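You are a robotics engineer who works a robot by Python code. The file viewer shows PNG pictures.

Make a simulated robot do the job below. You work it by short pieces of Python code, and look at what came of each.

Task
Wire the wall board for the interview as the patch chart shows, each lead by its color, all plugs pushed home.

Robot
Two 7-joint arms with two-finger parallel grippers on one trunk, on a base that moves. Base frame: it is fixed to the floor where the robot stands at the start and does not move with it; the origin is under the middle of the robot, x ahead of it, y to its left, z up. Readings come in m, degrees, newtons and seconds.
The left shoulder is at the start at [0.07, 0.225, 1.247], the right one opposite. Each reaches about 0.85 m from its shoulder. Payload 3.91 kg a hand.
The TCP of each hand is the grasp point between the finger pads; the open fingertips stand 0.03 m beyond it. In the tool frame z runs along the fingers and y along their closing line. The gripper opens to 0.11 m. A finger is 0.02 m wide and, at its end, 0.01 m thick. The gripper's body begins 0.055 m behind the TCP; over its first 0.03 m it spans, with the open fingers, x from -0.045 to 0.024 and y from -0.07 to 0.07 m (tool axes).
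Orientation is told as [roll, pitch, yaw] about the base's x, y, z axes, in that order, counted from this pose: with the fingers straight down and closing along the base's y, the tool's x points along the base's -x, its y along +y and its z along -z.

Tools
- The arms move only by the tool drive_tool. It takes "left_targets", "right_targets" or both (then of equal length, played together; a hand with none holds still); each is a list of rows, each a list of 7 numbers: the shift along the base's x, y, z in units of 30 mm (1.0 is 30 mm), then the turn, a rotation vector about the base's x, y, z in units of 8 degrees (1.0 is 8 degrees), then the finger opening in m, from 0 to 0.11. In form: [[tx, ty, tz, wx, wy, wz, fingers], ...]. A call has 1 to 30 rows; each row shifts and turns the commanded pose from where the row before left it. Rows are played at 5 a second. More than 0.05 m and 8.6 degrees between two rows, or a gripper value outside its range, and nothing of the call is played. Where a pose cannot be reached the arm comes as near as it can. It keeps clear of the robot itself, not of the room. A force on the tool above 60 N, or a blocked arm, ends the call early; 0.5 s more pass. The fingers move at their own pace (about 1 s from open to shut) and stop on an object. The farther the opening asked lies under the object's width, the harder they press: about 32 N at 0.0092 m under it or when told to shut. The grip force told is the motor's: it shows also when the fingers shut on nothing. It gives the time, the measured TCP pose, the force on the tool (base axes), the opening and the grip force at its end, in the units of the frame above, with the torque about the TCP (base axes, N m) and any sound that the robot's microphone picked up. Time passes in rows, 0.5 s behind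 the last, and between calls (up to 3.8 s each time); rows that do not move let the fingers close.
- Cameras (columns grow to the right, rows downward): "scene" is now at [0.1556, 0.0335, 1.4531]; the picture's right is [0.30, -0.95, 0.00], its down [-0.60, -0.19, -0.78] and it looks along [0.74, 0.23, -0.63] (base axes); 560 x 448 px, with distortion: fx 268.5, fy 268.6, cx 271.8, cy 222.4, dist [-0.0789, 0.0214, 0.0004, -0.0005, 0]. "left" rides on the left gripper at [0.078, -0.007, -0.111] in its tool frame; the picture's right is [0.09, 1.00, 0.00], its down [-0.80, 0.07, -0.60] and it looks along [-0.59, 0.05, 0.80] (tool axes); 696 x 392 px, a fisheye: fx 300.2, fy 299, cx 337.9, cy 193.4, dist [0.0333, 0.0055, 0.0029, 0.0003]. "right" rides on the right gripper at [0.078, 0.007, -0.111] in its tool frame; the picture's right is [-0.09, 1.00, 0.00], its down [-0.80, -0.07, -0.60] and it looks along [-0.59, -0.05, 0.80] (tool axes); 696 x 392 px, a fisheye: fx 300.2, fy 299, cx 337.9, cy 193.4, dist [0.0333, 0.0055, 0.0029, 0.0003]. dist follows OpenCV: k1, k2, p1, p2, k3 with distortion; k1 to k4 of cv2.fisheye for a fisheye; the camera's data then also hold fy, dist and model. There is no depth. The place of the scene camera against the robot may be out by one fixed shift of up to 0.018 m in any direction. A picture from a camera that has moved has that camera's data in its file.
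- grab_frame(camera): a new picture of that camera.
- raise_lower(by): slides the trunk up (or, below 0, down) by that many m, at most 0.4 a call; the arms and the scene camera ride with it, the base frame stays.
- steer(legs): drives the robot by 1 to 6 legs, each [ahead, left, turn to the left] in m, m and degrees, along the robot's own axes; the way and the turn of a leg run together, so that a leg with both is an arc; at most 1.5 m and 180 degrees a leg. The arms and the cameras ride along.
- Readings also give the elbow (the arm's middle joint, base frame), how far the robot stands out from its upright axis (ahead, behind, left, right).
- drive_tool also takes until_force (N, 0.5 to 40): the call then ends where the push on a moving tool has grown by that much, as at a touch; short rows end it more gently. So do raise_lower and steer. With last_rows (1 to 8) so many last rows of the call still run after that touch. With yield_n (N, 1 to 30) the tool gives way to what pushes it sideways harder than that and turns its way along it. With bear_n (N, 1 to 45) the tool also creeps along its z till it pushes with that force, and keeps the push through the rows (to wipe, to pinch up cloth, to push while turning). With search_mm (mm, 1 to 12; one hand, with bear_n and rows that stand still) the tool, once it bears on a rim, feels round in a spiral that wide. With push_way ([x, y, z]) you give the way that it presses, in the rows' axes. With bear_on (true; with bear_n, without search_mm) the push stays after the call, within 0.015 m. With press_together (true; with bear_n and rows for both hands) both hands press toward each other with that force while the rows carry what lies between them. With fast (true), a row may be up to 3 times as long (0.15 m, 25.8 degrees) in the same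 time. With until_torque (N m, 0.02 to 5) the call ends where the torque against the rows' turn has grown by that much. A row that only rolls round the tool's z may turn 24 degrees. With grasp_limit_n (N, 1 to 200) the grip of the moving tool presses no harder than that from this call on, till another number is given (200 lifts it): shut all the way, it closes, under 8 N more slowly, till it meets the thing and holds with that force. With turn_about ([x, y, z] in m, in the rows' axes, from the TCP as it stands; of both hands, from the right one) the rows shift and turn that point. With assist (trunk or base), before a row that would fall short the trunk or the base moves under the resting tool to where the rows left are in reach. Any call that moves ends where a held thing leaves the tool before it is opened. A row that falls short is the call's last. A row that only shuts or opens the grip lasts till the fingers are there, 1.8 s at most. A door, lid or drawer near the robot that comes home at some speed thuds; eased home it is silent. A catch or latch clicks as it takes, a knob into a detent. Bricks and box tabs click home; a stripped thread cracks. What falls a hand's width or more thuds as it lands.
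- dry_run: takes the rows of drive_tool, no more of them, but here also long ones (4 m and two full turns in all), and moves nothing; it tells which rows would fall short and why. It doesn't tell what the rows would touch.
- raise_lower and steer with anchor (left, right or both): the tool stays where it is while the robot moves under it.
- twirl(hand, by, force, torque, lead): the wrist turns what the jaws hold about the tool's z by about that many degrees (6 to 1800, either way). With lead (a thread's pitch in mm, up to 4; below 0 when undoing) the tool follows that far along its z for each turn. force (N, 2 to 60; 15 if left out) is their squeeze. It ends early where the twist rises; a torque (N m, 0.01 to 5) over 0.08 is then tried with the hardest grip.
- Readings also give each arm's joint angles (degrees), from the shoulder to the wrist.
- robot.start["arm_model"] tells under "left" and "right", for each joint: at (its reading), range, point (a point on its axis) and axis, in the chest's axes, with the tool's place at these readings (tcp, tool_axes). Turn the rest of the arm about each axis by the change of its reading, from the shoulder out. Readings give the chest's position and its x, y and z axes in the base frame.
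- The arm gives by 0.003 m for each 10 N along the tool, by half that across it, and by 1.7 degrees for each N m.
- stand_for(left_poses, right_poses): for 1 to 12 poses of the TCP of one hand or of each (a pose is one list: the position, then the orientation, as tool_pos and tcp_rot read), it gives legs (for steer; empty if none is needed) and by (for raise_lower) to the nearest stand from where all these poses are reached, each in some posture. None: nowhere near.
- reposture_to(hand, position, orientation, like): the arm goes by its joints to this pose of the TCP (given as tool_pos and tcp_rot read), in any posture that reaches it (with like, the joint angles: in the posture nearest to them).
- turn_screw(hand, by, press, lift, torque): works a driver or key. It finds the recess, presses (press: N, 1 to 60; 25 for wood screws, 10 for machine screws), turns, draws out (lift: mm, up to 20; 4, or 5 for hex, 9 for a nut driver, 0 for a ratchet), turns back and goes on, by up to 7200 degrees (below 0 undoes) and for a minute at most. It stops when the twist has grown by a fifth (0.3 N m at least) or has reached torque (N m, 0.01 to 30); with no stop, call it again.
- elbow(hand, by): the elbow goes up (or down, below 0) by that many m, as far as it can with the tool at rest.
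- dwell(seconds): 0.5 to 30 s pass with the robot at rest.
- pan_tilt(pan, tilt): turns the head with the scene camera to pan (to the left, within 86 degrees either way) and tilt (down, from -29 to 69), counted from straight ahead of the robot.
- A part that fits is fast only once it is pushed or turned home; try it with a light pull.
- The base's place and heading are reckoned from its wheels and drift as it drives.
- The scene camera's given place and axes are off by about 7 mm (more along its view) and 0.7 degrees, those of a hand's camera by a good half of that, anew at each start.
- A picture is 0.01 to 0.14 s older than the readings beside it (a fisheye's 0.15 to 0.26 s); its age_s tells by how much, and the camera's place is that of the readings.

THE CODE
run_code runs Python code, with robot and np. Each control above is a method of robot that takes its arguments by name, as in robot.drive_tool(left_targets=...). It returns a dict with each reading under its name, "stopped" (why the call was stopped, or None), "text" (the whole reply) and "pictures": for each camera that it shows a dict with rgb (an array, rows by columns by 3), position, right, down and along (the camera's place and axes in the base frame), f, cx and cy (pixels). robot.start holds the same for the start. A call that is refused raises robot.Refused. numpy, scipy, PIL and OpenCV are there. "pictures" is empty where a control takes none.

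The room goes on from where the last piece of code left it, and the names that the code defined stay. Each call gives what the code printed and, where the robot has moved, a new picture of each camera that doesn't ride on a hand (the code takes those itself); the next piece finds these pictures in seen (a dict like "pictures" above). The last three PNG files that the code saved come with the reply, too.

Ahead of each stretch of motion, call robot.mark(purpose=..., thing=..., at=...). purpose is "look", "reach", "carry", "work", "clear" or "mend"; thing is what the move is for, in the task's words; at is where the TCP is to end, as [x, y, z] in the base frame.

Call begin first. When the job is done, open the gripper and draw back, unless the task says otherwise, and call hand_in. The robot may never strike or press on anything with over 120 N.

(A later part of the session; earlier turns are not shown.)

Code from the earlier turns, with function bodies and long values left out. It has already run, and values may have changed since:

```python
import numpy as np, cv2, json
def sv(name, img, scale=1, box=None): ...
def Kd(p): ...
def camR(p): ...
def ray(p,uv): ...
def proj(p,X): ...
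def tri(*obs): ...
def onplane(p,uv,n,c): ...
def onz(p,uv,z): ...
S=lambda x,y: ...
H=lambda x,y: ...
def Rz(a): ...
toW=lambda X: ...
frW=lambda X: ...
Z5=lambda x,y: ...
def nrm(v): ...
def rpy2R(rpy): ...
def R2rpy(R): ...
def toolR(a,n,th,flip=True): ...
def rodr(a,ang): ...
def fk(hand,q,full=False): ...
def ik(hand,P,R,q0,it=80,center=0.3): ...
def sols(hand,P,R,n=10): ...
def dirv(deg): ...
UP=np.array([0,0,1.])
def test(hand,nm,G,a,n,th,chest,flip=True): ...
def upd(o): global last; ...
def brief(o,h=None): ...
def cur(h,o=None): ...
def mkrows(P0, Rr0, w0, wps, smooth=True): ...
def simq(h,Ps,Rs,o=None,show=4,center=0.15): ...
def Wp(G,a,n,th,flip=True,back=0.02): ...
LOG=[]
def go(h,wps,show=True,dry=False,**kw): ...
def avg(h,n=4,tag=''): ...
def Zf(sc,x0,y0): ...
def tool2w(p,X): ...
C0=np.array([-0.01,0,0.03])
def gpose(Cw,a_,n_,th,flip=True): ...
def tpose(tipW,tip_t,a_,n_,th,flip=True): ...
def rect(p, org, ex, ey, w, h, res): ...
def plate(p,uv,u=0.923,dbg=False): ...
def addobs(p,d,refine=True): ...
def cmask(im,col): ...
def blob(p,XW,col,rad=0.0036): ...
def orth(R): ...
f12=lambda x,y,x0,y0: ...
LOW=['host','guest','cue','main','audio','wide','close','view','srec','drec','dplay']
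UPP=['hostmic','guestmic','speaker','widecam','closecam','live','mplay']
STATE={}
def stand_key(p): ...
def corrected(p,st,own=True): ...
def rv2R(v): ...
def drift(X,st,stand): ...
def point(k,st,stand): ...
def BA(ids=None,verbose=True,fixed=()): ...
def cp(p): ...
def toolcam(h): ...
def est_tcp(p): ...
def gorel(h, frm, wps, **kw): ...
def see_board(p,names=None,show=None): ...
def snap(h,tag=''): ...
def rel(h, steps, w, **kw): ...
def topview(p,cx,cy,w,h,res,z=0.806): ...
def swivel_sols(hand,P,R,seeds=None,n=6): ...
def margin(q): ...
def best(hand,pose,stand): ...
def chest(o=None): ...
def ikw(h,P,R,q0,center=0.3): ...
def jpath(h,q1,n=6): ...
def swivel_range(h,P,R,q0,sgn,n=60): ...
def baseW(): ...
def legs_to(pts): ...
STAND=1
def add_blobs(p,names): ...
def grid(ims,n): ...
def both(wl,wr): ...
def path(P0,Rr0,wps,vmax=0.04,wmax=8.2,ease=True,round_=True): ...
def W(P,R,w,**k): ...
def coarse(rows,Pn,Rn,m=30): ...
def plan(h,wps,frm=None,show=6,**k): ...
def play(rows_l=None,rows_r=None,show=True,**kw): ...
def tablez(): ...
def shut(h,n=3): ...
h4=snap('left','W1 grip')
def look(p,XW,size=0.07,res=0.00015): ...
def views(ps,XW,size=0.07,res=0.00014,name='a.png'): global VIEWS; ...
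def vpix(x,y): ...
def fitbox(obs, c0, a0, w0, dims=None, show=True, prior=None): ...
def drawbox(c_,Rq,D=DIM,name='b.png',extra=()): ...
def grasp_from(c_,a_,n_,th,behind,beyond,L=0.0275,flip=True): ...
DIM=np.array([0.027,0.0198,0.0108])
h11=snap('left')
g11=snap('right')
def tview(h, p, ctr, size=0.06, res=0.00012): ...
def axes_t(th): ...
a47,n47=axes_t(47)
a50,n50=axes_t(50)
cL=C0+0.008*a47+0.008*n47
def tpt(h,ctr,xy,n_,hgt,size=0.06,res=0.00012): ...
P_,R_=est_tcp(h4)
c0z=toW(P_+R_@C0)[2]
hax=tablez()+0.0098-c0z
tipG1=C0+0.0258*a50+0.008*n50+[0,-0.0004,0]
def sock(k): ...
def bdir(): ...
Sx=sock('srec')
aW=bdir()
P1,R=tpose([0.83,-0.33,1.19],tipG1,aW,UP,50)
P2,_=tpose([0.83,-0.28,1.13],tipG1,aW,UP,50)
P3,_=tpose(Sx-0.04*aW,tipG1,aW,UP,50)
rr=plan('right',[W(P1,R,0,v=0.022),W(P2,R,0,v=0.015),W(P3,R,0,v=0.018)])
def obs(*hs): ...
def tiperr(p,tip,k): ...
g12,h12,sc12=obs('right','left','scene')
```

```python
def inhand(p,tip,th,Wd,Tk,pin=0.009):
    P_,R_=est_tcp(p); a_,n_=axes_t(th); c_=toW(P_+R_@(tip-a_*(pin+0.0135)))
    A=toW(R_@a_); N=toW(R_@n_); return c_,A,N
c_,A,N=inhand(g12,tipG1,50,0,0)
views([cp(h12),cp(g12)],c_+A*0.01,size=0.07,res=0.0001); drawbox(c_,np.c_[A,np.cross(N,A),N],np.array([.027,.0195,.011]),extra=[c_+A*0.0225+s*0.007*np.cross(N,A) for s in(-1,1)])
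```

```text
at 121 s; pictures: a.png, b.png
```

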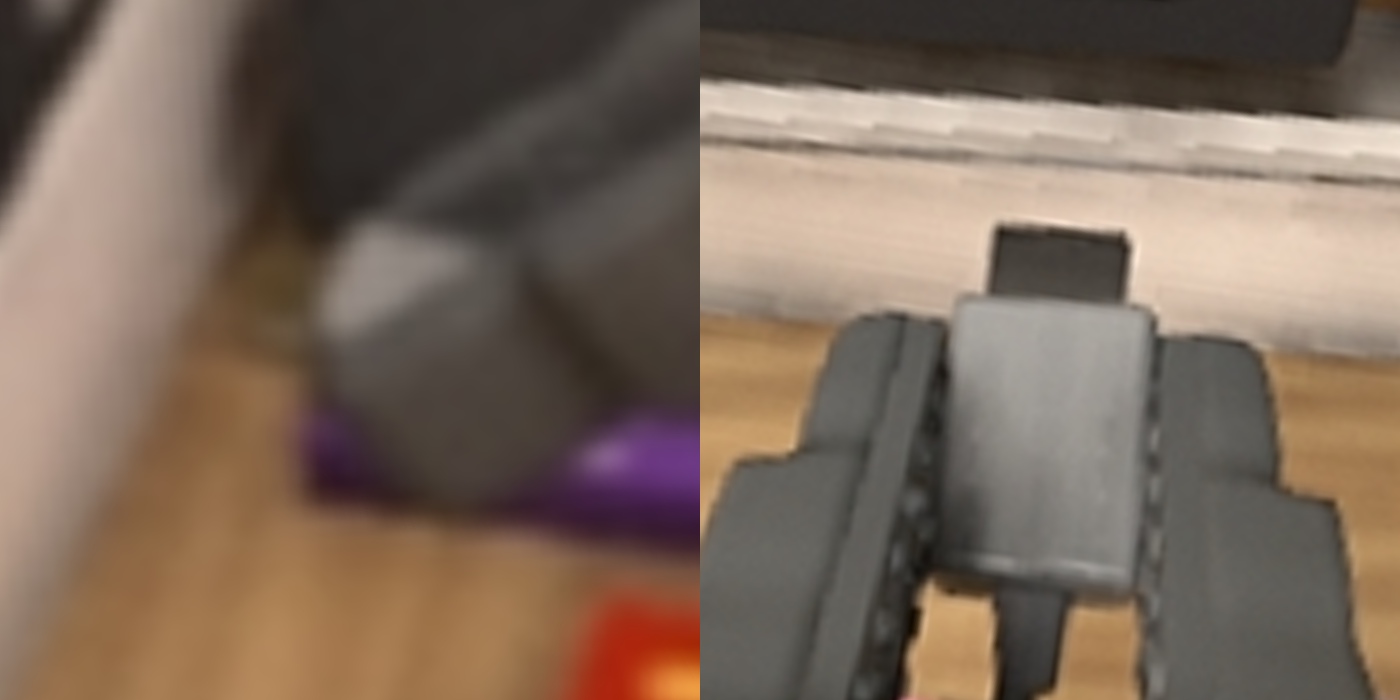

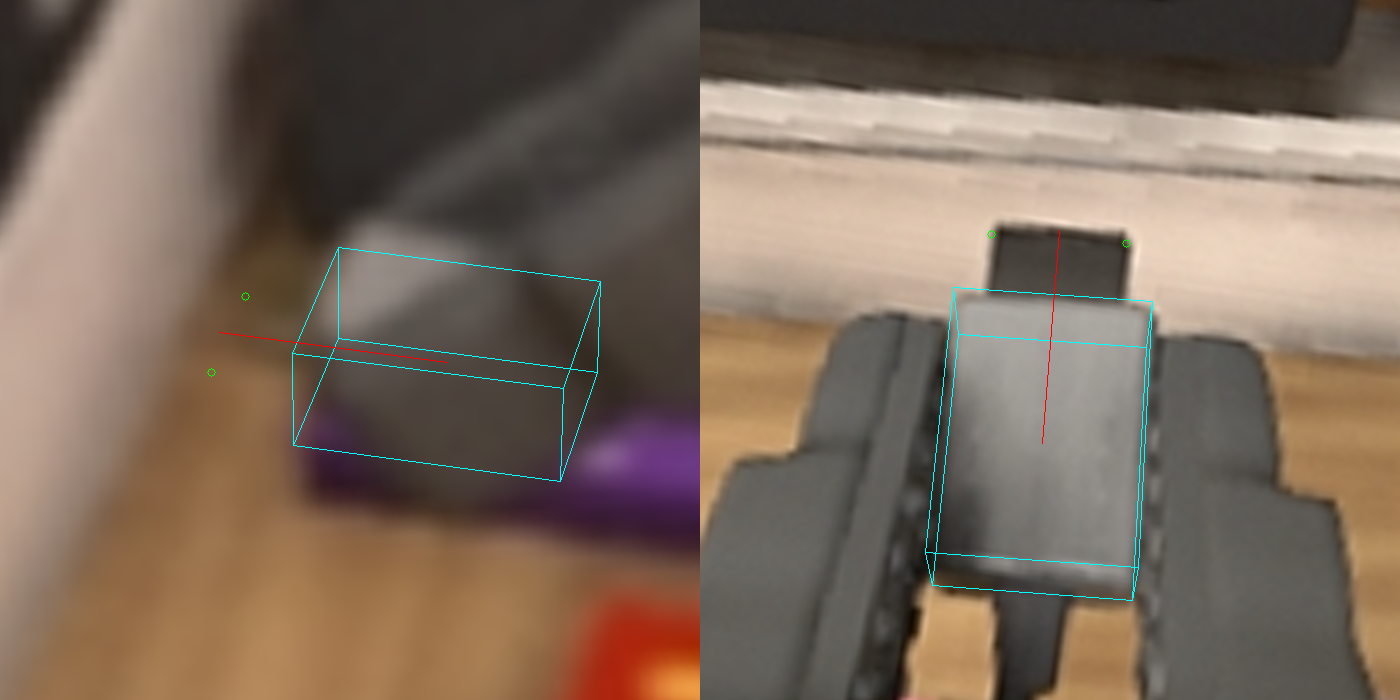

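```python
def fingerpts(p,w):
    P_,R_=est_tcp(p); return [toW(P_+R_@np.array([x,s*(w/2+y),z])) for s in(-1,1) for x in(-.0093,.0093) for y,z in[(0.0005,0.0297),(0.010,0.028),(0.010,0.011)]]
views([cp(h12)],c_+A*0.01,size=0.07,res=0.0001); drawbox(c_,np.c_[A,np.cross(N,A),N],np.array([.027,.0195,.011]),extra=fingerpts(g12,0.019),name='a.png')
g_=LOG[[p['id'] for p in LOG if p['cam']=='right' and np.allclose(toW(p.get('tcp',[0,0,0]) if p.get('tcp') is not None else [0,0,0]),[0.7683,-0.4409,1.2194],atol=.003)][0]]
s_=LOG[g_['id']-1]; print(s_['cam'],g_['id'])
c2,A2,N2=inhand(g_,tipG1,50,0,0)
views([cp(s_)],c2,size=0.07,res=0.0001,name='b.png'); drawbox(c2,np.c_[A2,np.cross(N2,A2),N2],np.array([.027,.0195,.011]),extra=fingerpts(g_,0.019),name='c.png')
```

```text
scene 45
at 121 s; pictures: a.png, b.png, c.png
```

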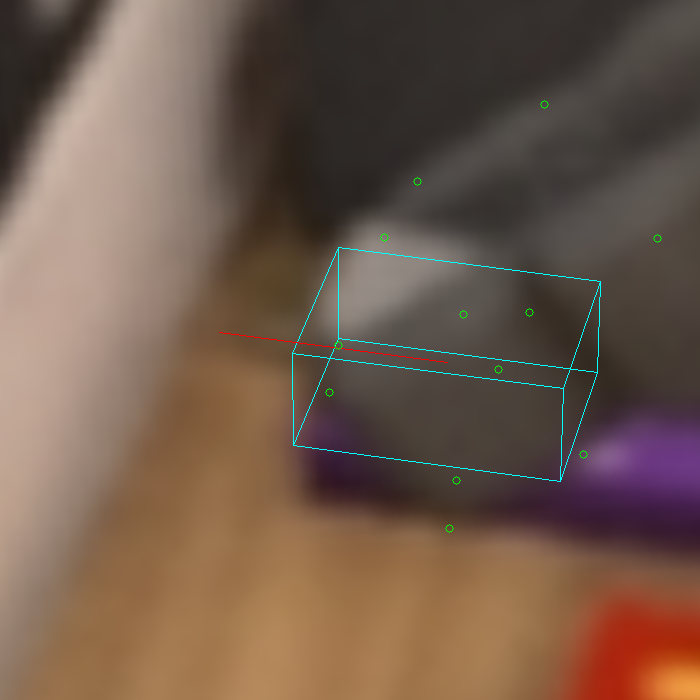

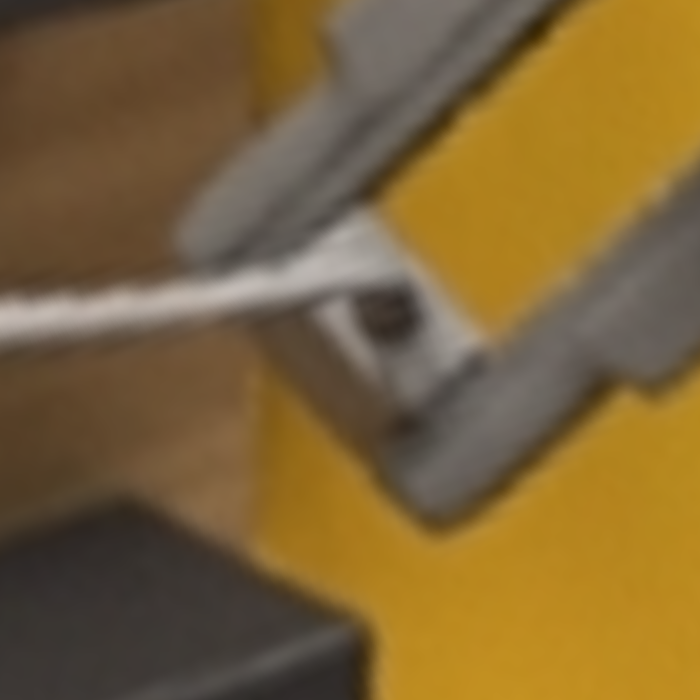

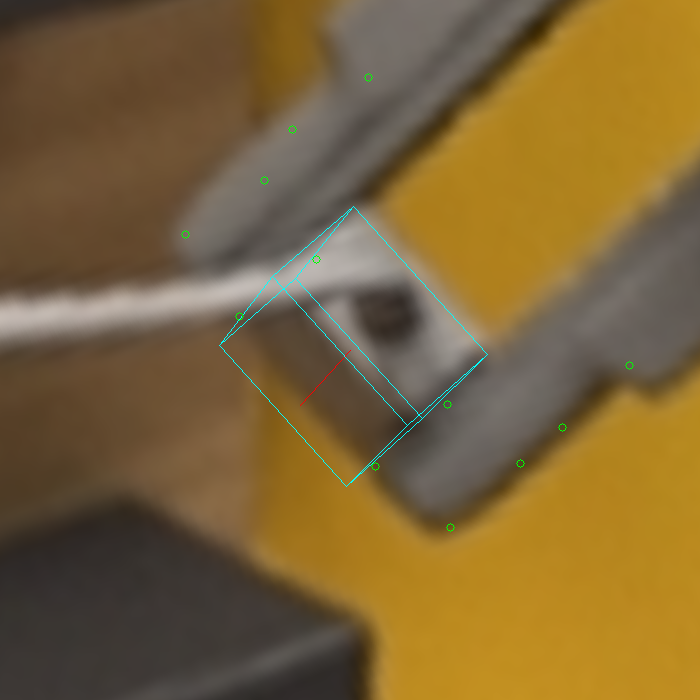

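```python
tipG1=C0+0.0244*a50+0.0105*n50+[0,-0.0004,0]; thG1=46.5
def lineup(h,p,k,tip,n_,th,gap=0.004,flip=True,v=0.012):
    aW=bdir(); P,R=tpose(sock(k)-gap*aW,tip,aW,n_,th,flip)
    rows=path(*est_tcp(p),[W(P,R,0,v=v,n=2)])[0]
    o=play(**{'rows_'+h[0]:rows}); p2,=obs(h); print('tip err',tiperr(p2,tip,k)); return p2
g13=lineup('right',g12,'srec',tipG1,UP,thG1)
sv('a.png',g13['rgb'],8,(270,70,420,200))
```

```text
t=122.5 stopped=None
 right W=[ 0.8633 -0.3664  1.0537] rpy=[-0.2, 46.4, -166.3] F=[ 0.  -0.3 -0.4] M=[ 0.01  0.01 -0.02] w=0.0190 g=32.2 q=[129, 49, -121, 116, -58, -20, -27]
 right joints allow a turn about the tool's z of: [200.0, -150.0]
[['audio', 'wide', 'close', 'view', 'srec', 'drec', 'dplay']]
tip err [-0.0047  0.0003  0.0004]
at 123 s; pictures: scene, a.png
```

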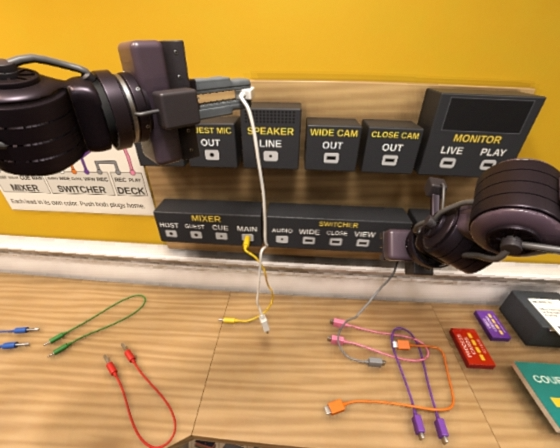

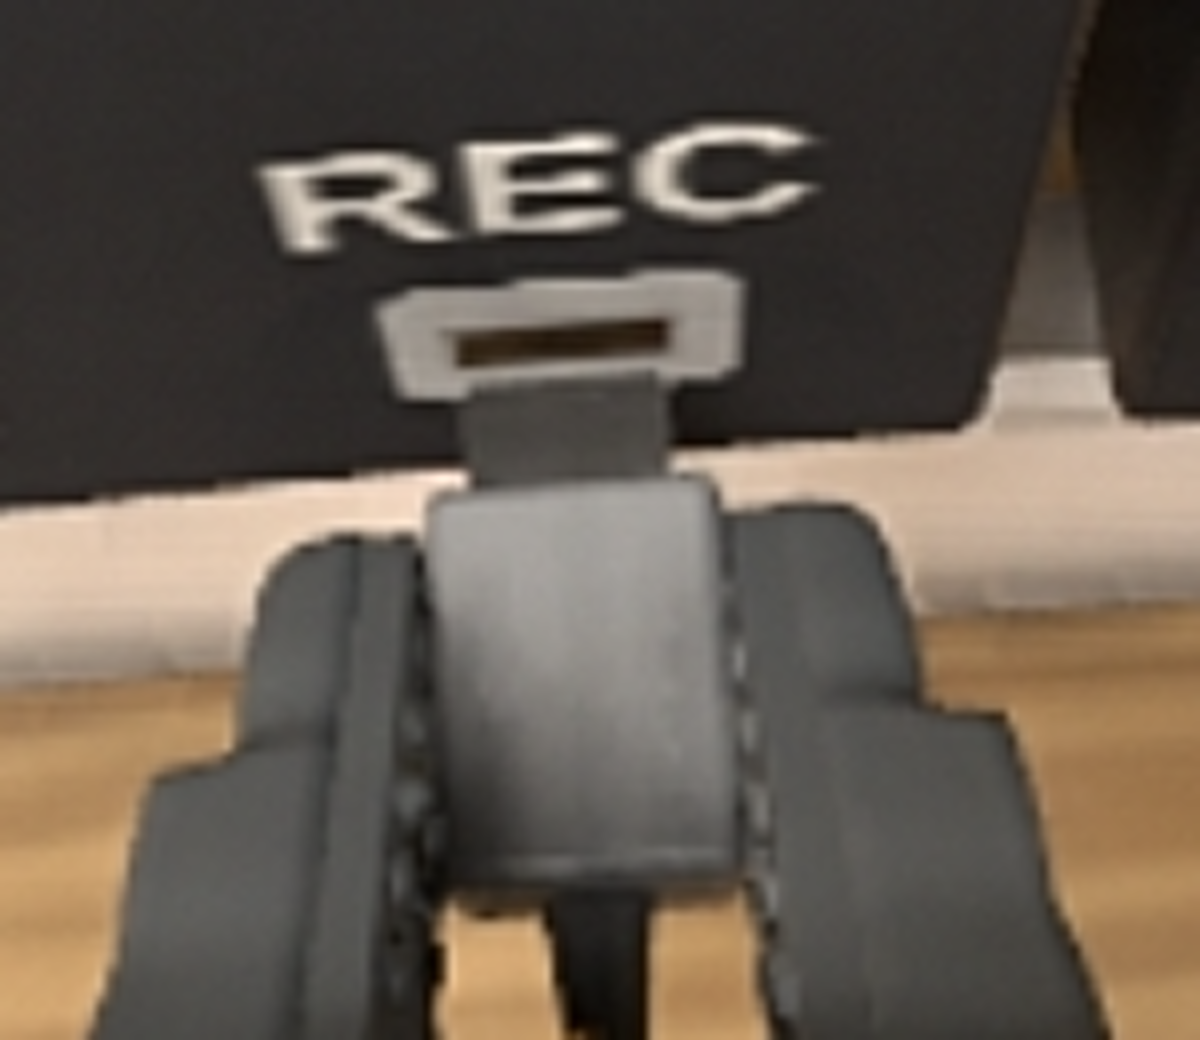

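```python
def push(h,p,k,tip,n_,th,depth,force,flip=True,off=(0,0,0),gap=0.003):
    aW=bdir(); Sx=sock(k)+np.array(off); fr=est_tcp(p)
    P1,R=tpose(Sx-gap*aW,tip,aW,n_,th,flip); P2,_=tpose(Sx+depth*aW,tip,aW,n_,th,flip)
    robot.mark(purpose='work',thing='plug into '+k,at=list(map(float,P2)))
    rows=path(*fr,[W(P1,R,0,n=1),W(P2,R,0,v=0.002)])[0]
    o=play(**{'rows_'+h[0]:rows},until_force=force)
    p2=snap(h); print(see_board(p2,[n for n in LOW+UPP if n!=k])); BA(verbose=False); print('tip err',tiperr(p2,tip,k))
    sv('a.png',p2['rgb'],8,(270,70,420,200)); return p2
g14=push('right',g13,'srec',tipG1,UP,thG1,0.010,6)
```

```text
t=124.4 stopped=stopped in row 7 (right hand): the force on the tool changed by as much as was asked; the commanded pose now lies on the row's line, as far along as the tool got
 right W=[ 0.8709 -0.3647  1.0545] rpy=[-0.1, 46.4, -166.1] F=[-1.8  0.3 -2. ] M=[0.01 0.04 0.03] w=0.0190 g=32.1 q=[129, 49, -121, 115, -58, -20, -28]
 right joints allow a turn about the tool's z of: [210.0, -150.0] | stopped in row 7 (right hand): the force on the tool changed by as much as was asked; the commanded pose now lies on the row's line, as far along as the tool got
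['audio', 'wide', 'close', 'drec', 'dplay']
tip err [ 0.0025  0.0003 -0.0006]
at 124 s; pictures: scene, a.png
```

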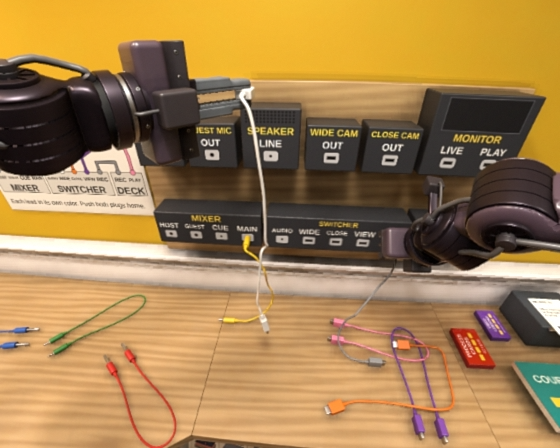

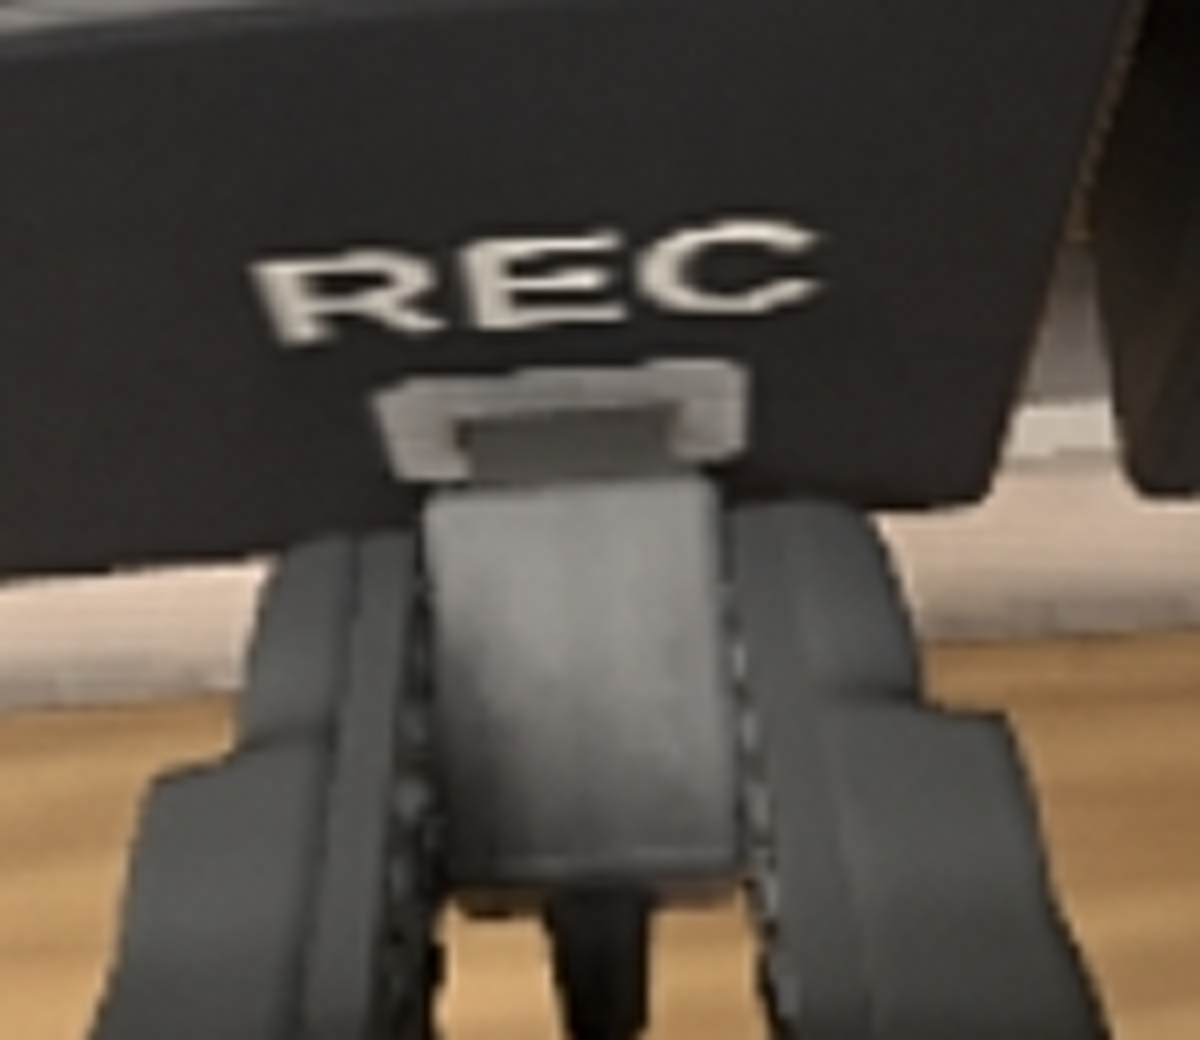

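```python
o=rel('right',[([0,0,-0.0007],1),([0.014,0,0],8)],0.0,until_force=22)
def after(h,k,tip):
    p2=snap(h); print(see_board(p2,[n for n in LOW+UPP if n!=k])); BA(verbose=False); print('tip err',tiperr(p2,tip,k))
    sv('a.png',p2['rgb'],8,(270,70,420,200)); return p2
g15=after('right','srec',tipG1)
```

```text
t=126.5 stopped=None
 right W=[ 0.8758 -0.3651  1.0538] rpy=[0.8, 45.9, -165.6] F=[-15.6   2.3  -2.5] M=[0.07 0.31 0.09] w=0.0190 g=32.0 q=[128, 47, -120, 113, -58, -19, -29]
 right joints allow a turn about the tool's z of: [210.0, -150.0] | heard: snap
['wide', 'close', 'drec', 'dplay']
tip err [ 0.0085  0.0003 -0.0006]
at 126 s; pictures: scene, a.png
```

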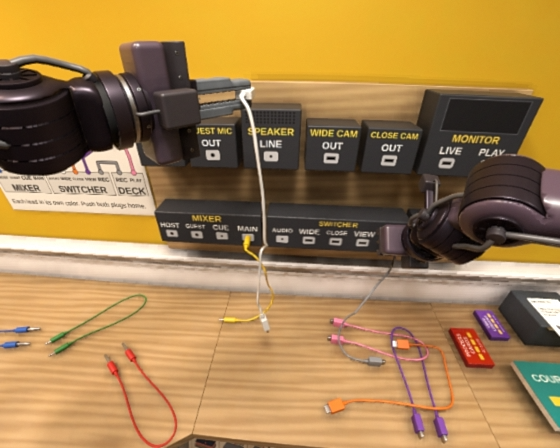

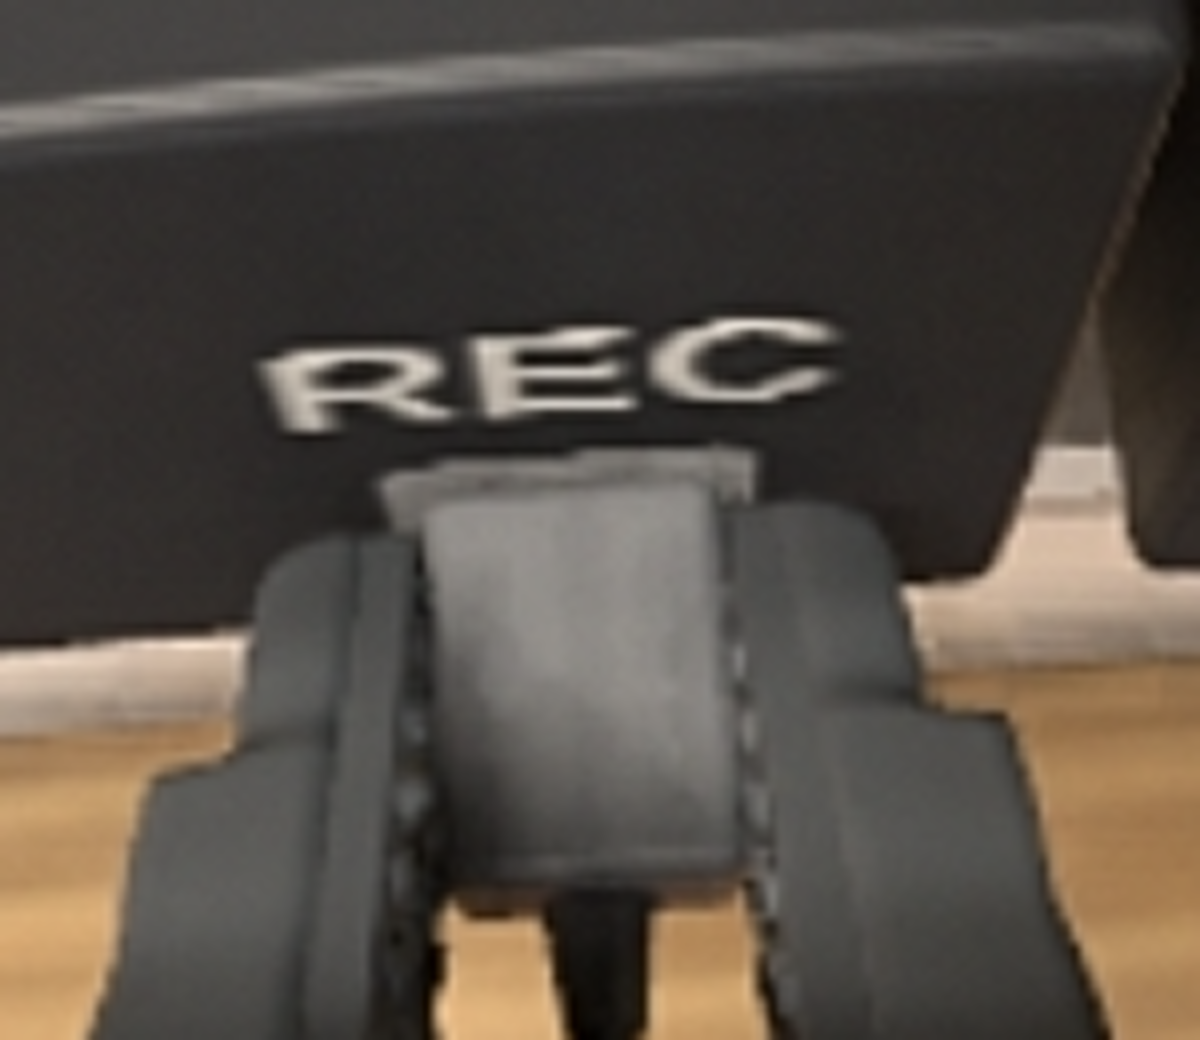

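```python
o=rel('right',[([-0.0098,0,0],3),([0,0,0],2)],0.0)
g16=after('right','srec',tipG1)
sc16,=obs('scene')
X,e=tri((cp(g12),H(238,554)),(cp(sc12),Zf(3.5,160,40)(367,992))); W2c=toW(X); print(W2c,e)
views([cp(g12),cp(sc12),cp(sc16)],W2c,name='b.png')
```

```text
t=127.5 stopped=None
 right W=[ 0.8756 -0.3652  1.0534] rpy=[0.4, 46.6, -165.9] F=[ 3.   3.2 -3.4] M=[0.03 0.   0.11] w=0.0190 g=31.7 q=[128, 48, -120, 114, -58, -20, -29]
 right joints allow a turn about the tool's z of: [210.0, -150.0]
['wide', 'close', 'drec', 'dplay']
tip err [ 0.0085  0.0001 -0.0006]
[['host', 'guest', 'cue', 'audio', 'wide', 'close', 'view', 'guestmic', 'speaker', 'widecam', 'closecam', 'live']]
[ 0.775  -0.1171  0.9287] [array([0.9, 0.8]), array([-0.3, -0.6])]
at 128 s; pictures: scene, a.png, b.png
```

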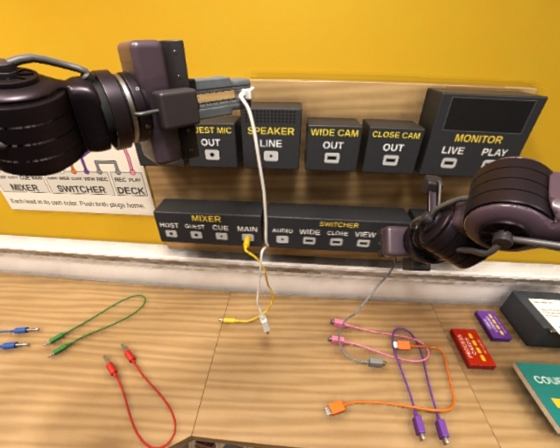

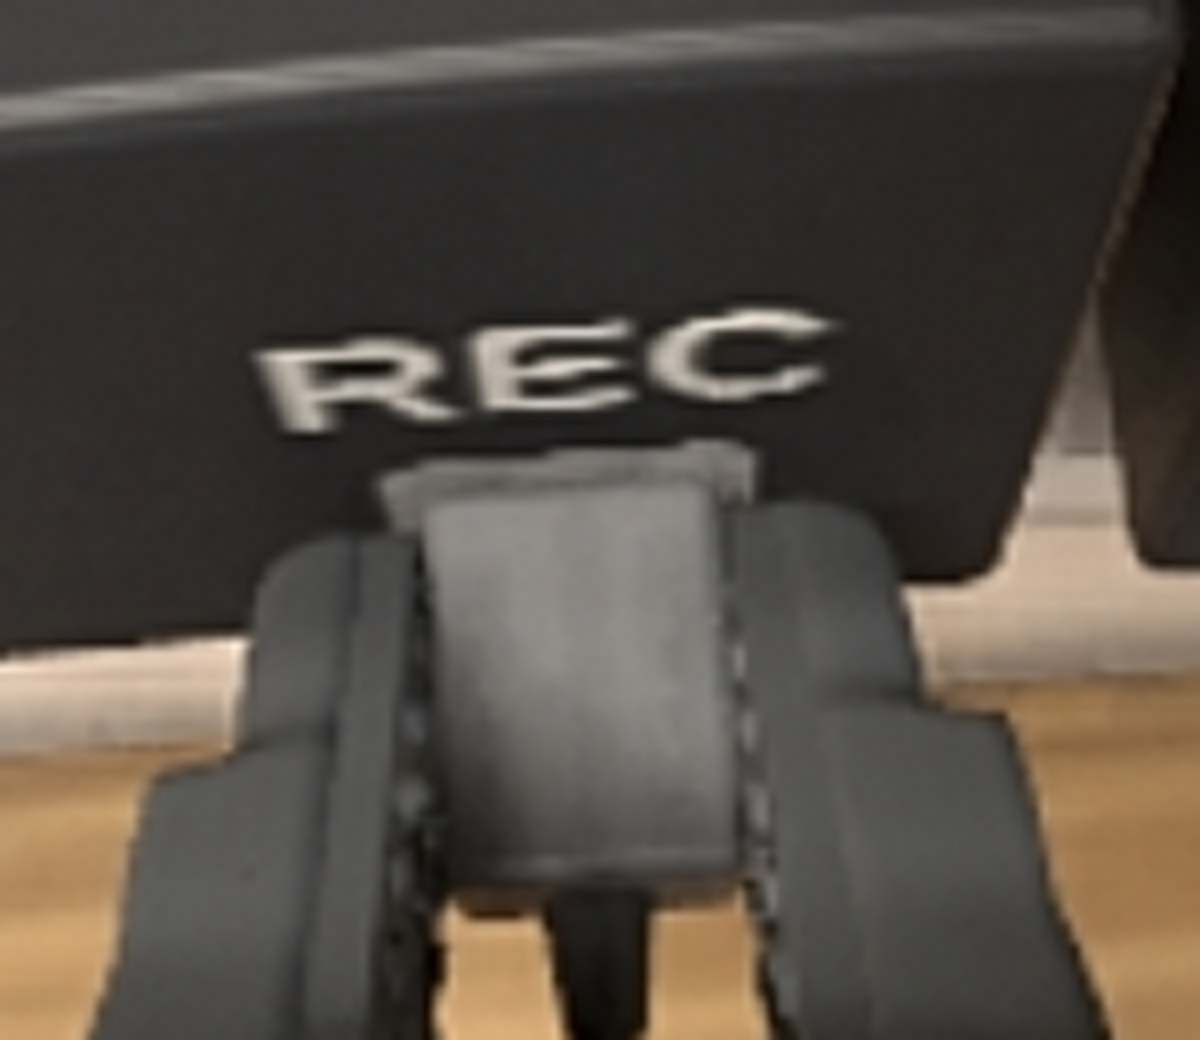

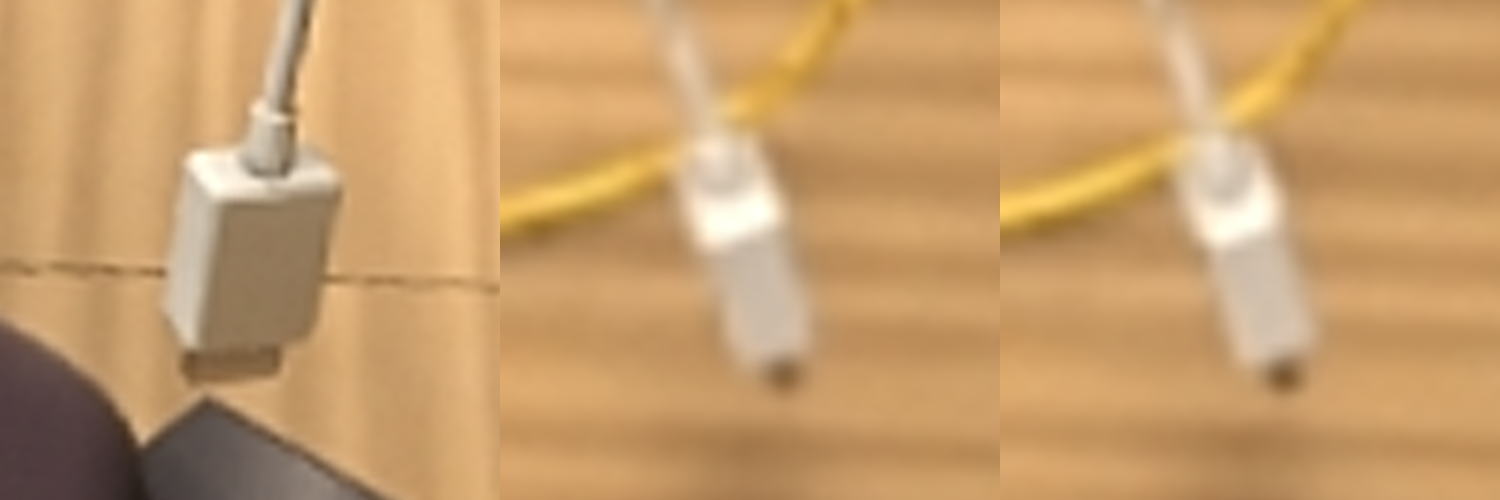

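```python
W2c,W2R=fitbox([((-1,-1,-1),(187,153)),((-1,-1,1),(214,200)),((-1,1,1),(341,193)),((-1,1,-1),(324,146)),((1,-1,-1),(164,302)),((1,-1,1),(196,354)),((1,1,1),(315,344)),
 ((-1,-1,-1),(704,252)),((-1,-1,1),(786,224)),((-1,1,1),(757,133)),((-1,1,-1),(678,160)),((1,-1,-1),(743,377)),((1,-1,1),(812,357))],W2c,[0,0,-1],dirv(15),dims=0.0005)
Pg,Rg=grasp_from(W2c,W2R[:,0],-W2R[:,1],52,0.0165,0.0105,L=0.027)
Pp=Pg-0.055*Rg[:,2]; print(toW(Pg),toW(Pp),toW(Pg-0.19*Rg[:,2]))
Pc,Rc=cur('right')
for tw in (180,):
    rows=plan('right',[W(Pc-0.07*Rc[:,2],Rc,0.036,v=0.02),W(Pp,Rg,0.03,tw=tw)])
```

```text
c [ 0.7755 -0.1161  0.9274] a [-0.1248 -0.1721 -0.9771] w [ 0.924   0.3385 -0.1777] dims [0.0267 0.0194 0.011 ] rms 0.44787506392476123
[ 0.7634 -0.118   0.9502] [ 0.7375 -0.122   0.9986] [ 0.674  -0.1318  1.1173]
24 rows; every row is in reach
0 [ 120   50 -110  113  -63  -23  -32] 0.0 elb [ 0.54 -0.61  1.26]
6 [116  50 -93 122 -80 -19  -2] 0.0 elb [ 0.54 -0.61  1.26]
12 [119  37 -99 121 -78 -15  58] 0.0 elb [ 0.58 -0.56  1.29]
18 [ 120   22 -102  117  -76  -10  115] 0.0 elb [ 0.61 -0.49  1.3 ]
24 [115   9 -99 108 -78  -7 167] 0.0 elb [ 0.63 -0.42  1.29]
at 128 s; pictures: scene, b.png
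```

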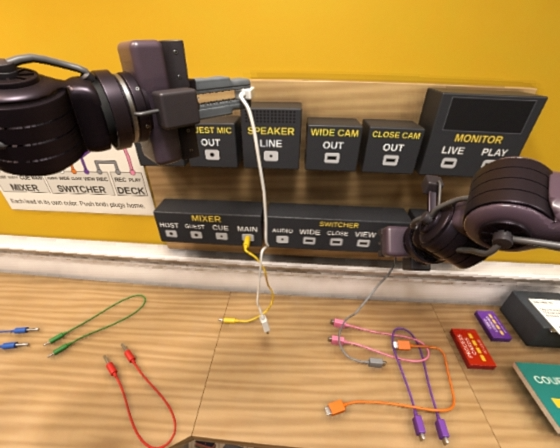

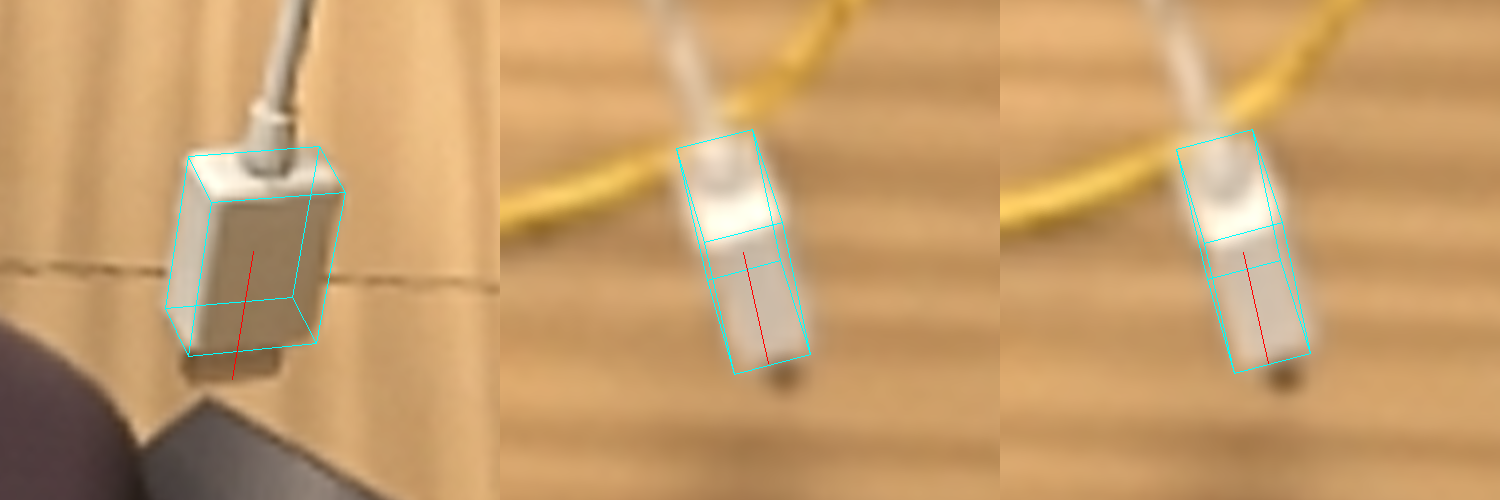

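```python
Pg,Rg=grasp_from(W2c,W2R[:,0],W2R[:,2],50,0.0165,0.009,L=0.027)
Pp=Pg-0.055*Rg[:,2]; print(toW(Pg),toW(Pp),toW(Pg-0.19*Rg[:,2]))
def release_rows(h,w,back=0.07):
    Pc,Rc=cur(h); return [W(Pc,Rc,w,n=3),W(Pc-back*Rc[:,2],Rc,w,v=0.02)]
rows=plan('right',release_rows('right',0.034)+[W(Pp,Rg,0.035,v=0.03)])
robot.mark(purpose='clear',thing='gray plug in SWITCHER REC',at=list(Pc-0.07*Rc[:,2]))
o=play(None,rows[:6],show=False)
robot.mark(purpose='reach',thing='white lead, second plug',at=list(Pg))
o=play(None,rows[6:])
g17,sc17=obs('right','scene')
sv('r.png',g17['rgb'],2)
views([cp(g17),cp(sc17)],W2c); drawbox(W2c,W2R,DIM)
```

```text
[ 0.7844 -0.1294  0.9486] [ 0.8025 -0.1548  0.9939] [ 0.8467 -0.2173  1.105 ]
20 rows; every row is in reach
0 [ 120   50 -110  113  -63  -23  -32] 0.0 elb [ 0.54 -0.61  1.26]
6 [112  55 -90 119 -79 -22 -28] 0.0 elb [ 0.53 -0.63  1.24]
12 [ 122   30 -105   98  -81   13    8] 0.0 elb [ 0.59 -0.53  1.31]
18 [ 113   16 -110   75  -71   46   35] 0.0 elb [ 0.63 -0.46  1.28]
20 [ 107   15 -108   70  -66   51   47] 0.0 elb [ 0.64 -0.46  1.25]
t=134.6 stopped=None
 right W=[ 0.8015 -0.1559  0.9926] rpy=[12.7, -32.2, 116.7] F=[ 0.3 -0.3  0.4] M=[-0.03  0.02  0.01] w=0.0350 g=0.0 q=[105, 16, -105, 70, -70, 50, 45]
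 right joints allow a turn about the tool's z of: [130.0, -260.0]
[['wide'], ['host', 'guest', 'cue', 'audio', 'drec', 'dplay', 'guestmic', 'speaker', 'mplay']]
at 135 s; pictures: scene, r.png, a.png, b.png
```

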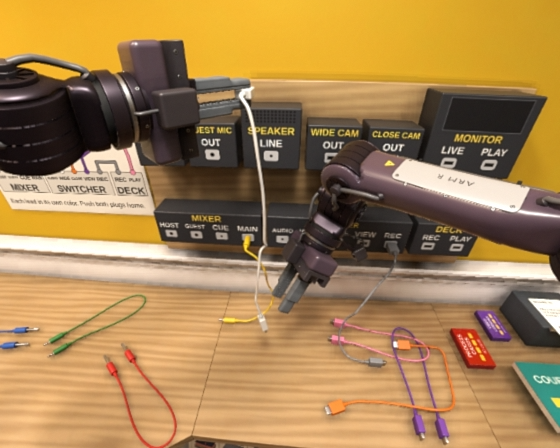

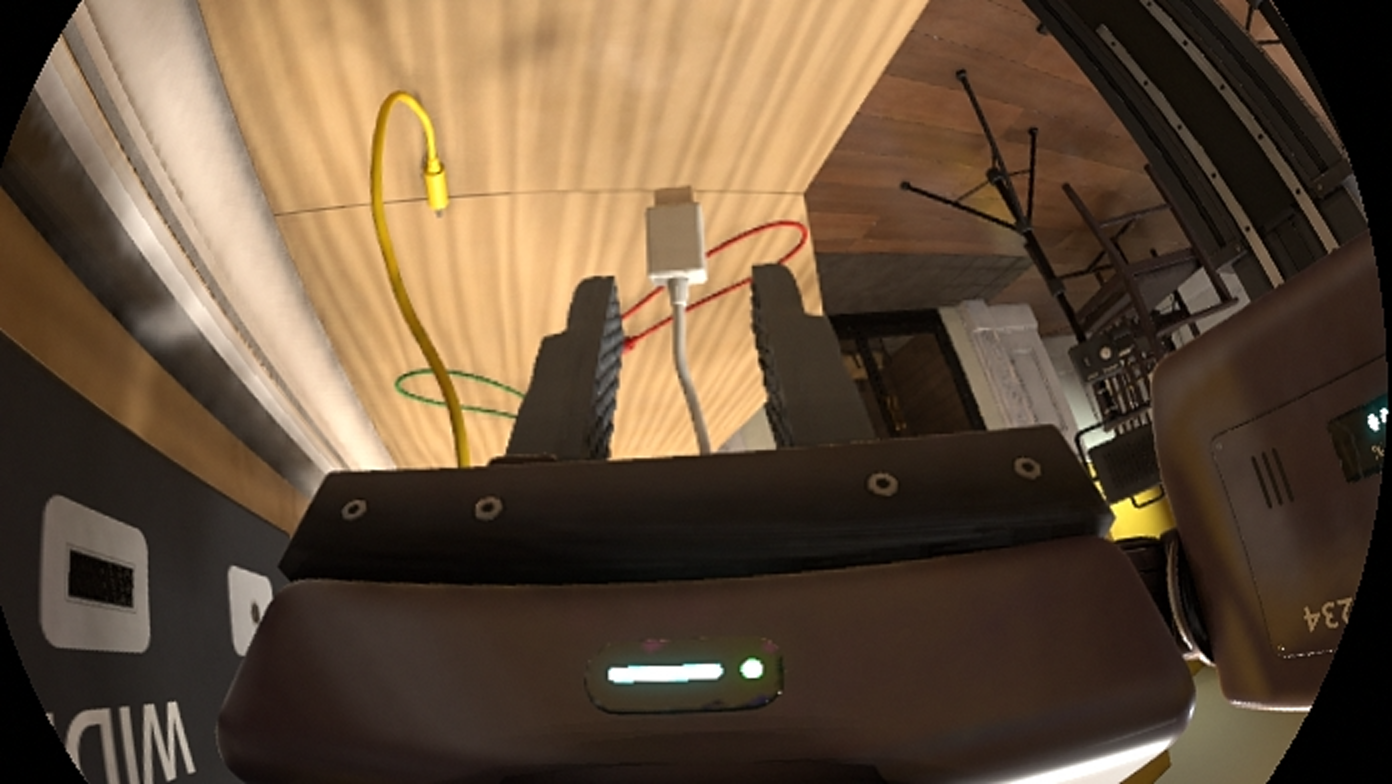

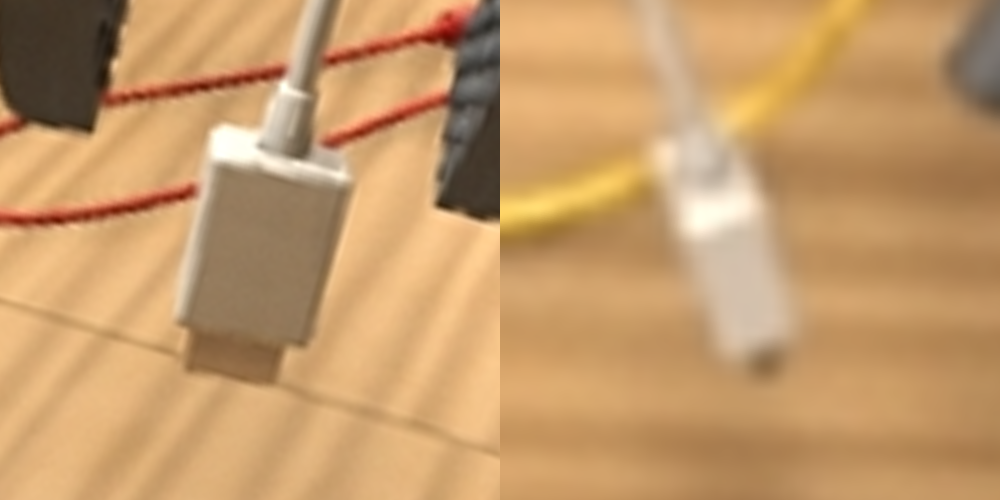

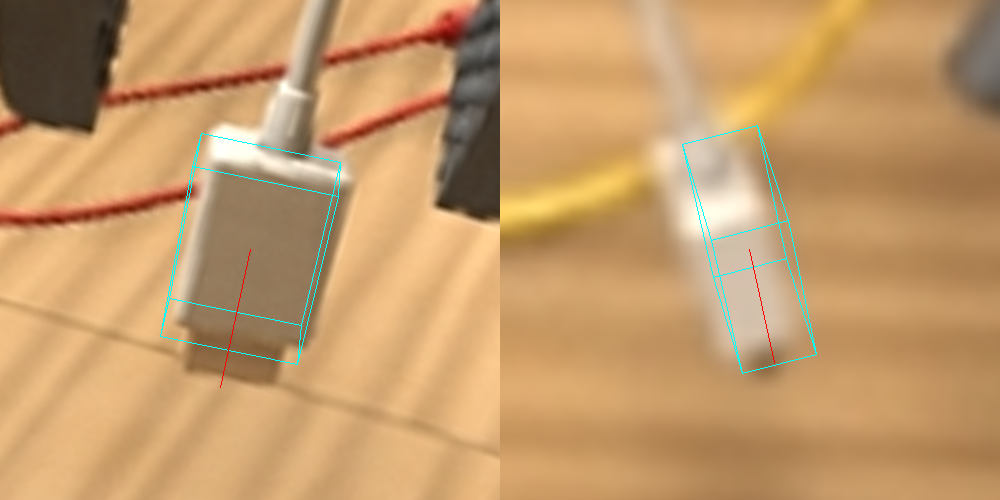

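```python
HP=np.array([[x,y,z] for x in(-.024,.024) for y in(-.07,.07) for z in(-.055,-.10)]+[[-.045,y,z] for y in(-.025,.025) for z in(-.055,-.10)]+[[.078+dx,dy,-.111+dz] for dx,dz in[(.02,0),(-.005,.018),(.01,-.022),(.022,.012)] for dy in(-.02,.02)])
def clearance(h,Pn,Rn,w=0.035):
    out=[]
    fp=np.array([[x,y,z] for x in(-.01,.01) for y,z in[(-w/2-.01,.03),(w/2+.01,.03),(-w/2-.02,.01),(w/2+.02,.01)]])
    for P,R in zip(Pn,Rn):
        B=toW(P+HP@R.T); Wr=toW(P+np.array([[0,0,-.13],[0,0,-.19]])@R.T); F=toW(P+fp@R.T)
        def db(X,r=0):
            X=np.atleast_2d(X); d1=np.hypot(np.maximum(0.906-X[:,0],0),np.maximum(0.995-X[:,2],0)); d2=0.955-X[:,0]
            return (np.minimum(d1,d2)-r).min()
        out.append((min(db(B),db(Wr,.05)),db(F),min(B[:,2].min(),Wr[:,2].min()-.05)-0.8,F[:,2].min()-0.8))
    out=np.array(out); print('clear: body-board %.3f (row %d), fingers-board %.3f, body-table %.3f, fingers-table %.3f'%(out[:,0].min(),out[:,0].argmin(),*out[:,1:].min(0)))
def plan(h,wps,frm=None,show=6,**k):
    frm=frm or cur(h); rows,Pn,Rn=path(frm[0],frm[1],wps,**k)
    print(len(rows),'rows;',robot.dry_run(**{h+'_targets':coarse(rows,Pn,Rn)})['text']); clearance(h,Pn,Rn)
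    if show: simq(h,Pn,Rn,show=show)
    return rows
g18,sc18=obs('right','scene')
views([cp(g17),cp(g18),cp(sc18)],W2c)
clearance('right',[cur('right')[0]],[cur('right')[1]])
```

```text
[['wide'], ['host', 'guest', 'cue', 'audio', 'drec', 'dplay', 'guestmic', 'speaker', 'mplay']]
clear: body-board -0.009 (row 0), fingers-board 0.075, body-table 0.212, fingers-table 0.157
at 135 s; pictures: a.png
```

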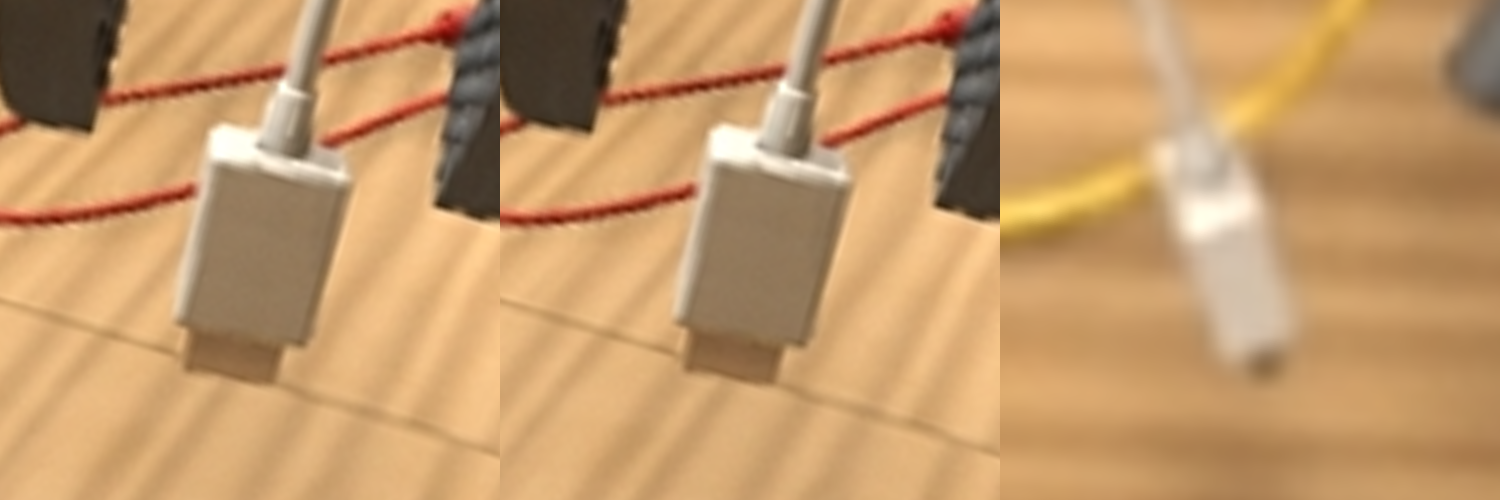

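```python
DIM=np.array([0.027,0.0194,0.011])
W2c,W2R=fitbox([((-1,-1,-1),(214,123)),((-1,-1,1),(206,162)),((-1,1,1),(353,188)),((-1,1,-1),(345,149)),((1,-1,1),(175,323)),((1,1,1),(308,348)),
 ((-1,-1,-1),(1186,241)),((-1,-1,1),(1264,216)),((-1,1,1),(1230,120)),((-1,1,-1),(1151,144)),((1,-1,-1),(1221,367)),((1,-1,1),(1298,341))],W2c,W2R[:,0],W2R[:,1],dims=0.0003)
Pg,Rg=grasp_from(W2c,W2R[:,0],W2R[:,2],50,0.0168,0.009,L=0.027)
rows=plan('right',[W(Pg-0.035*Rg[:,2],Rg,0.034,v=0.015),W(Pg,Rg,0.034,v=0.01)],frm=est_tcp(g18),show=0)
```

```text
c [ 0.7755 -0.1125  0.9272] a [-0.143  -0.1517 -0.978 ] w [ 0.8972  0.3973 -0.1928] dims [0.0268 0.0194 0.0111] rms 0.3309734386181897
6 rows; every row is in reach
clear: body-board -0.014 (row 2), fingers-board 0.075, body-table 0.165, fingers-table 0.113
at 135 s; pictures: scene, b.png
```

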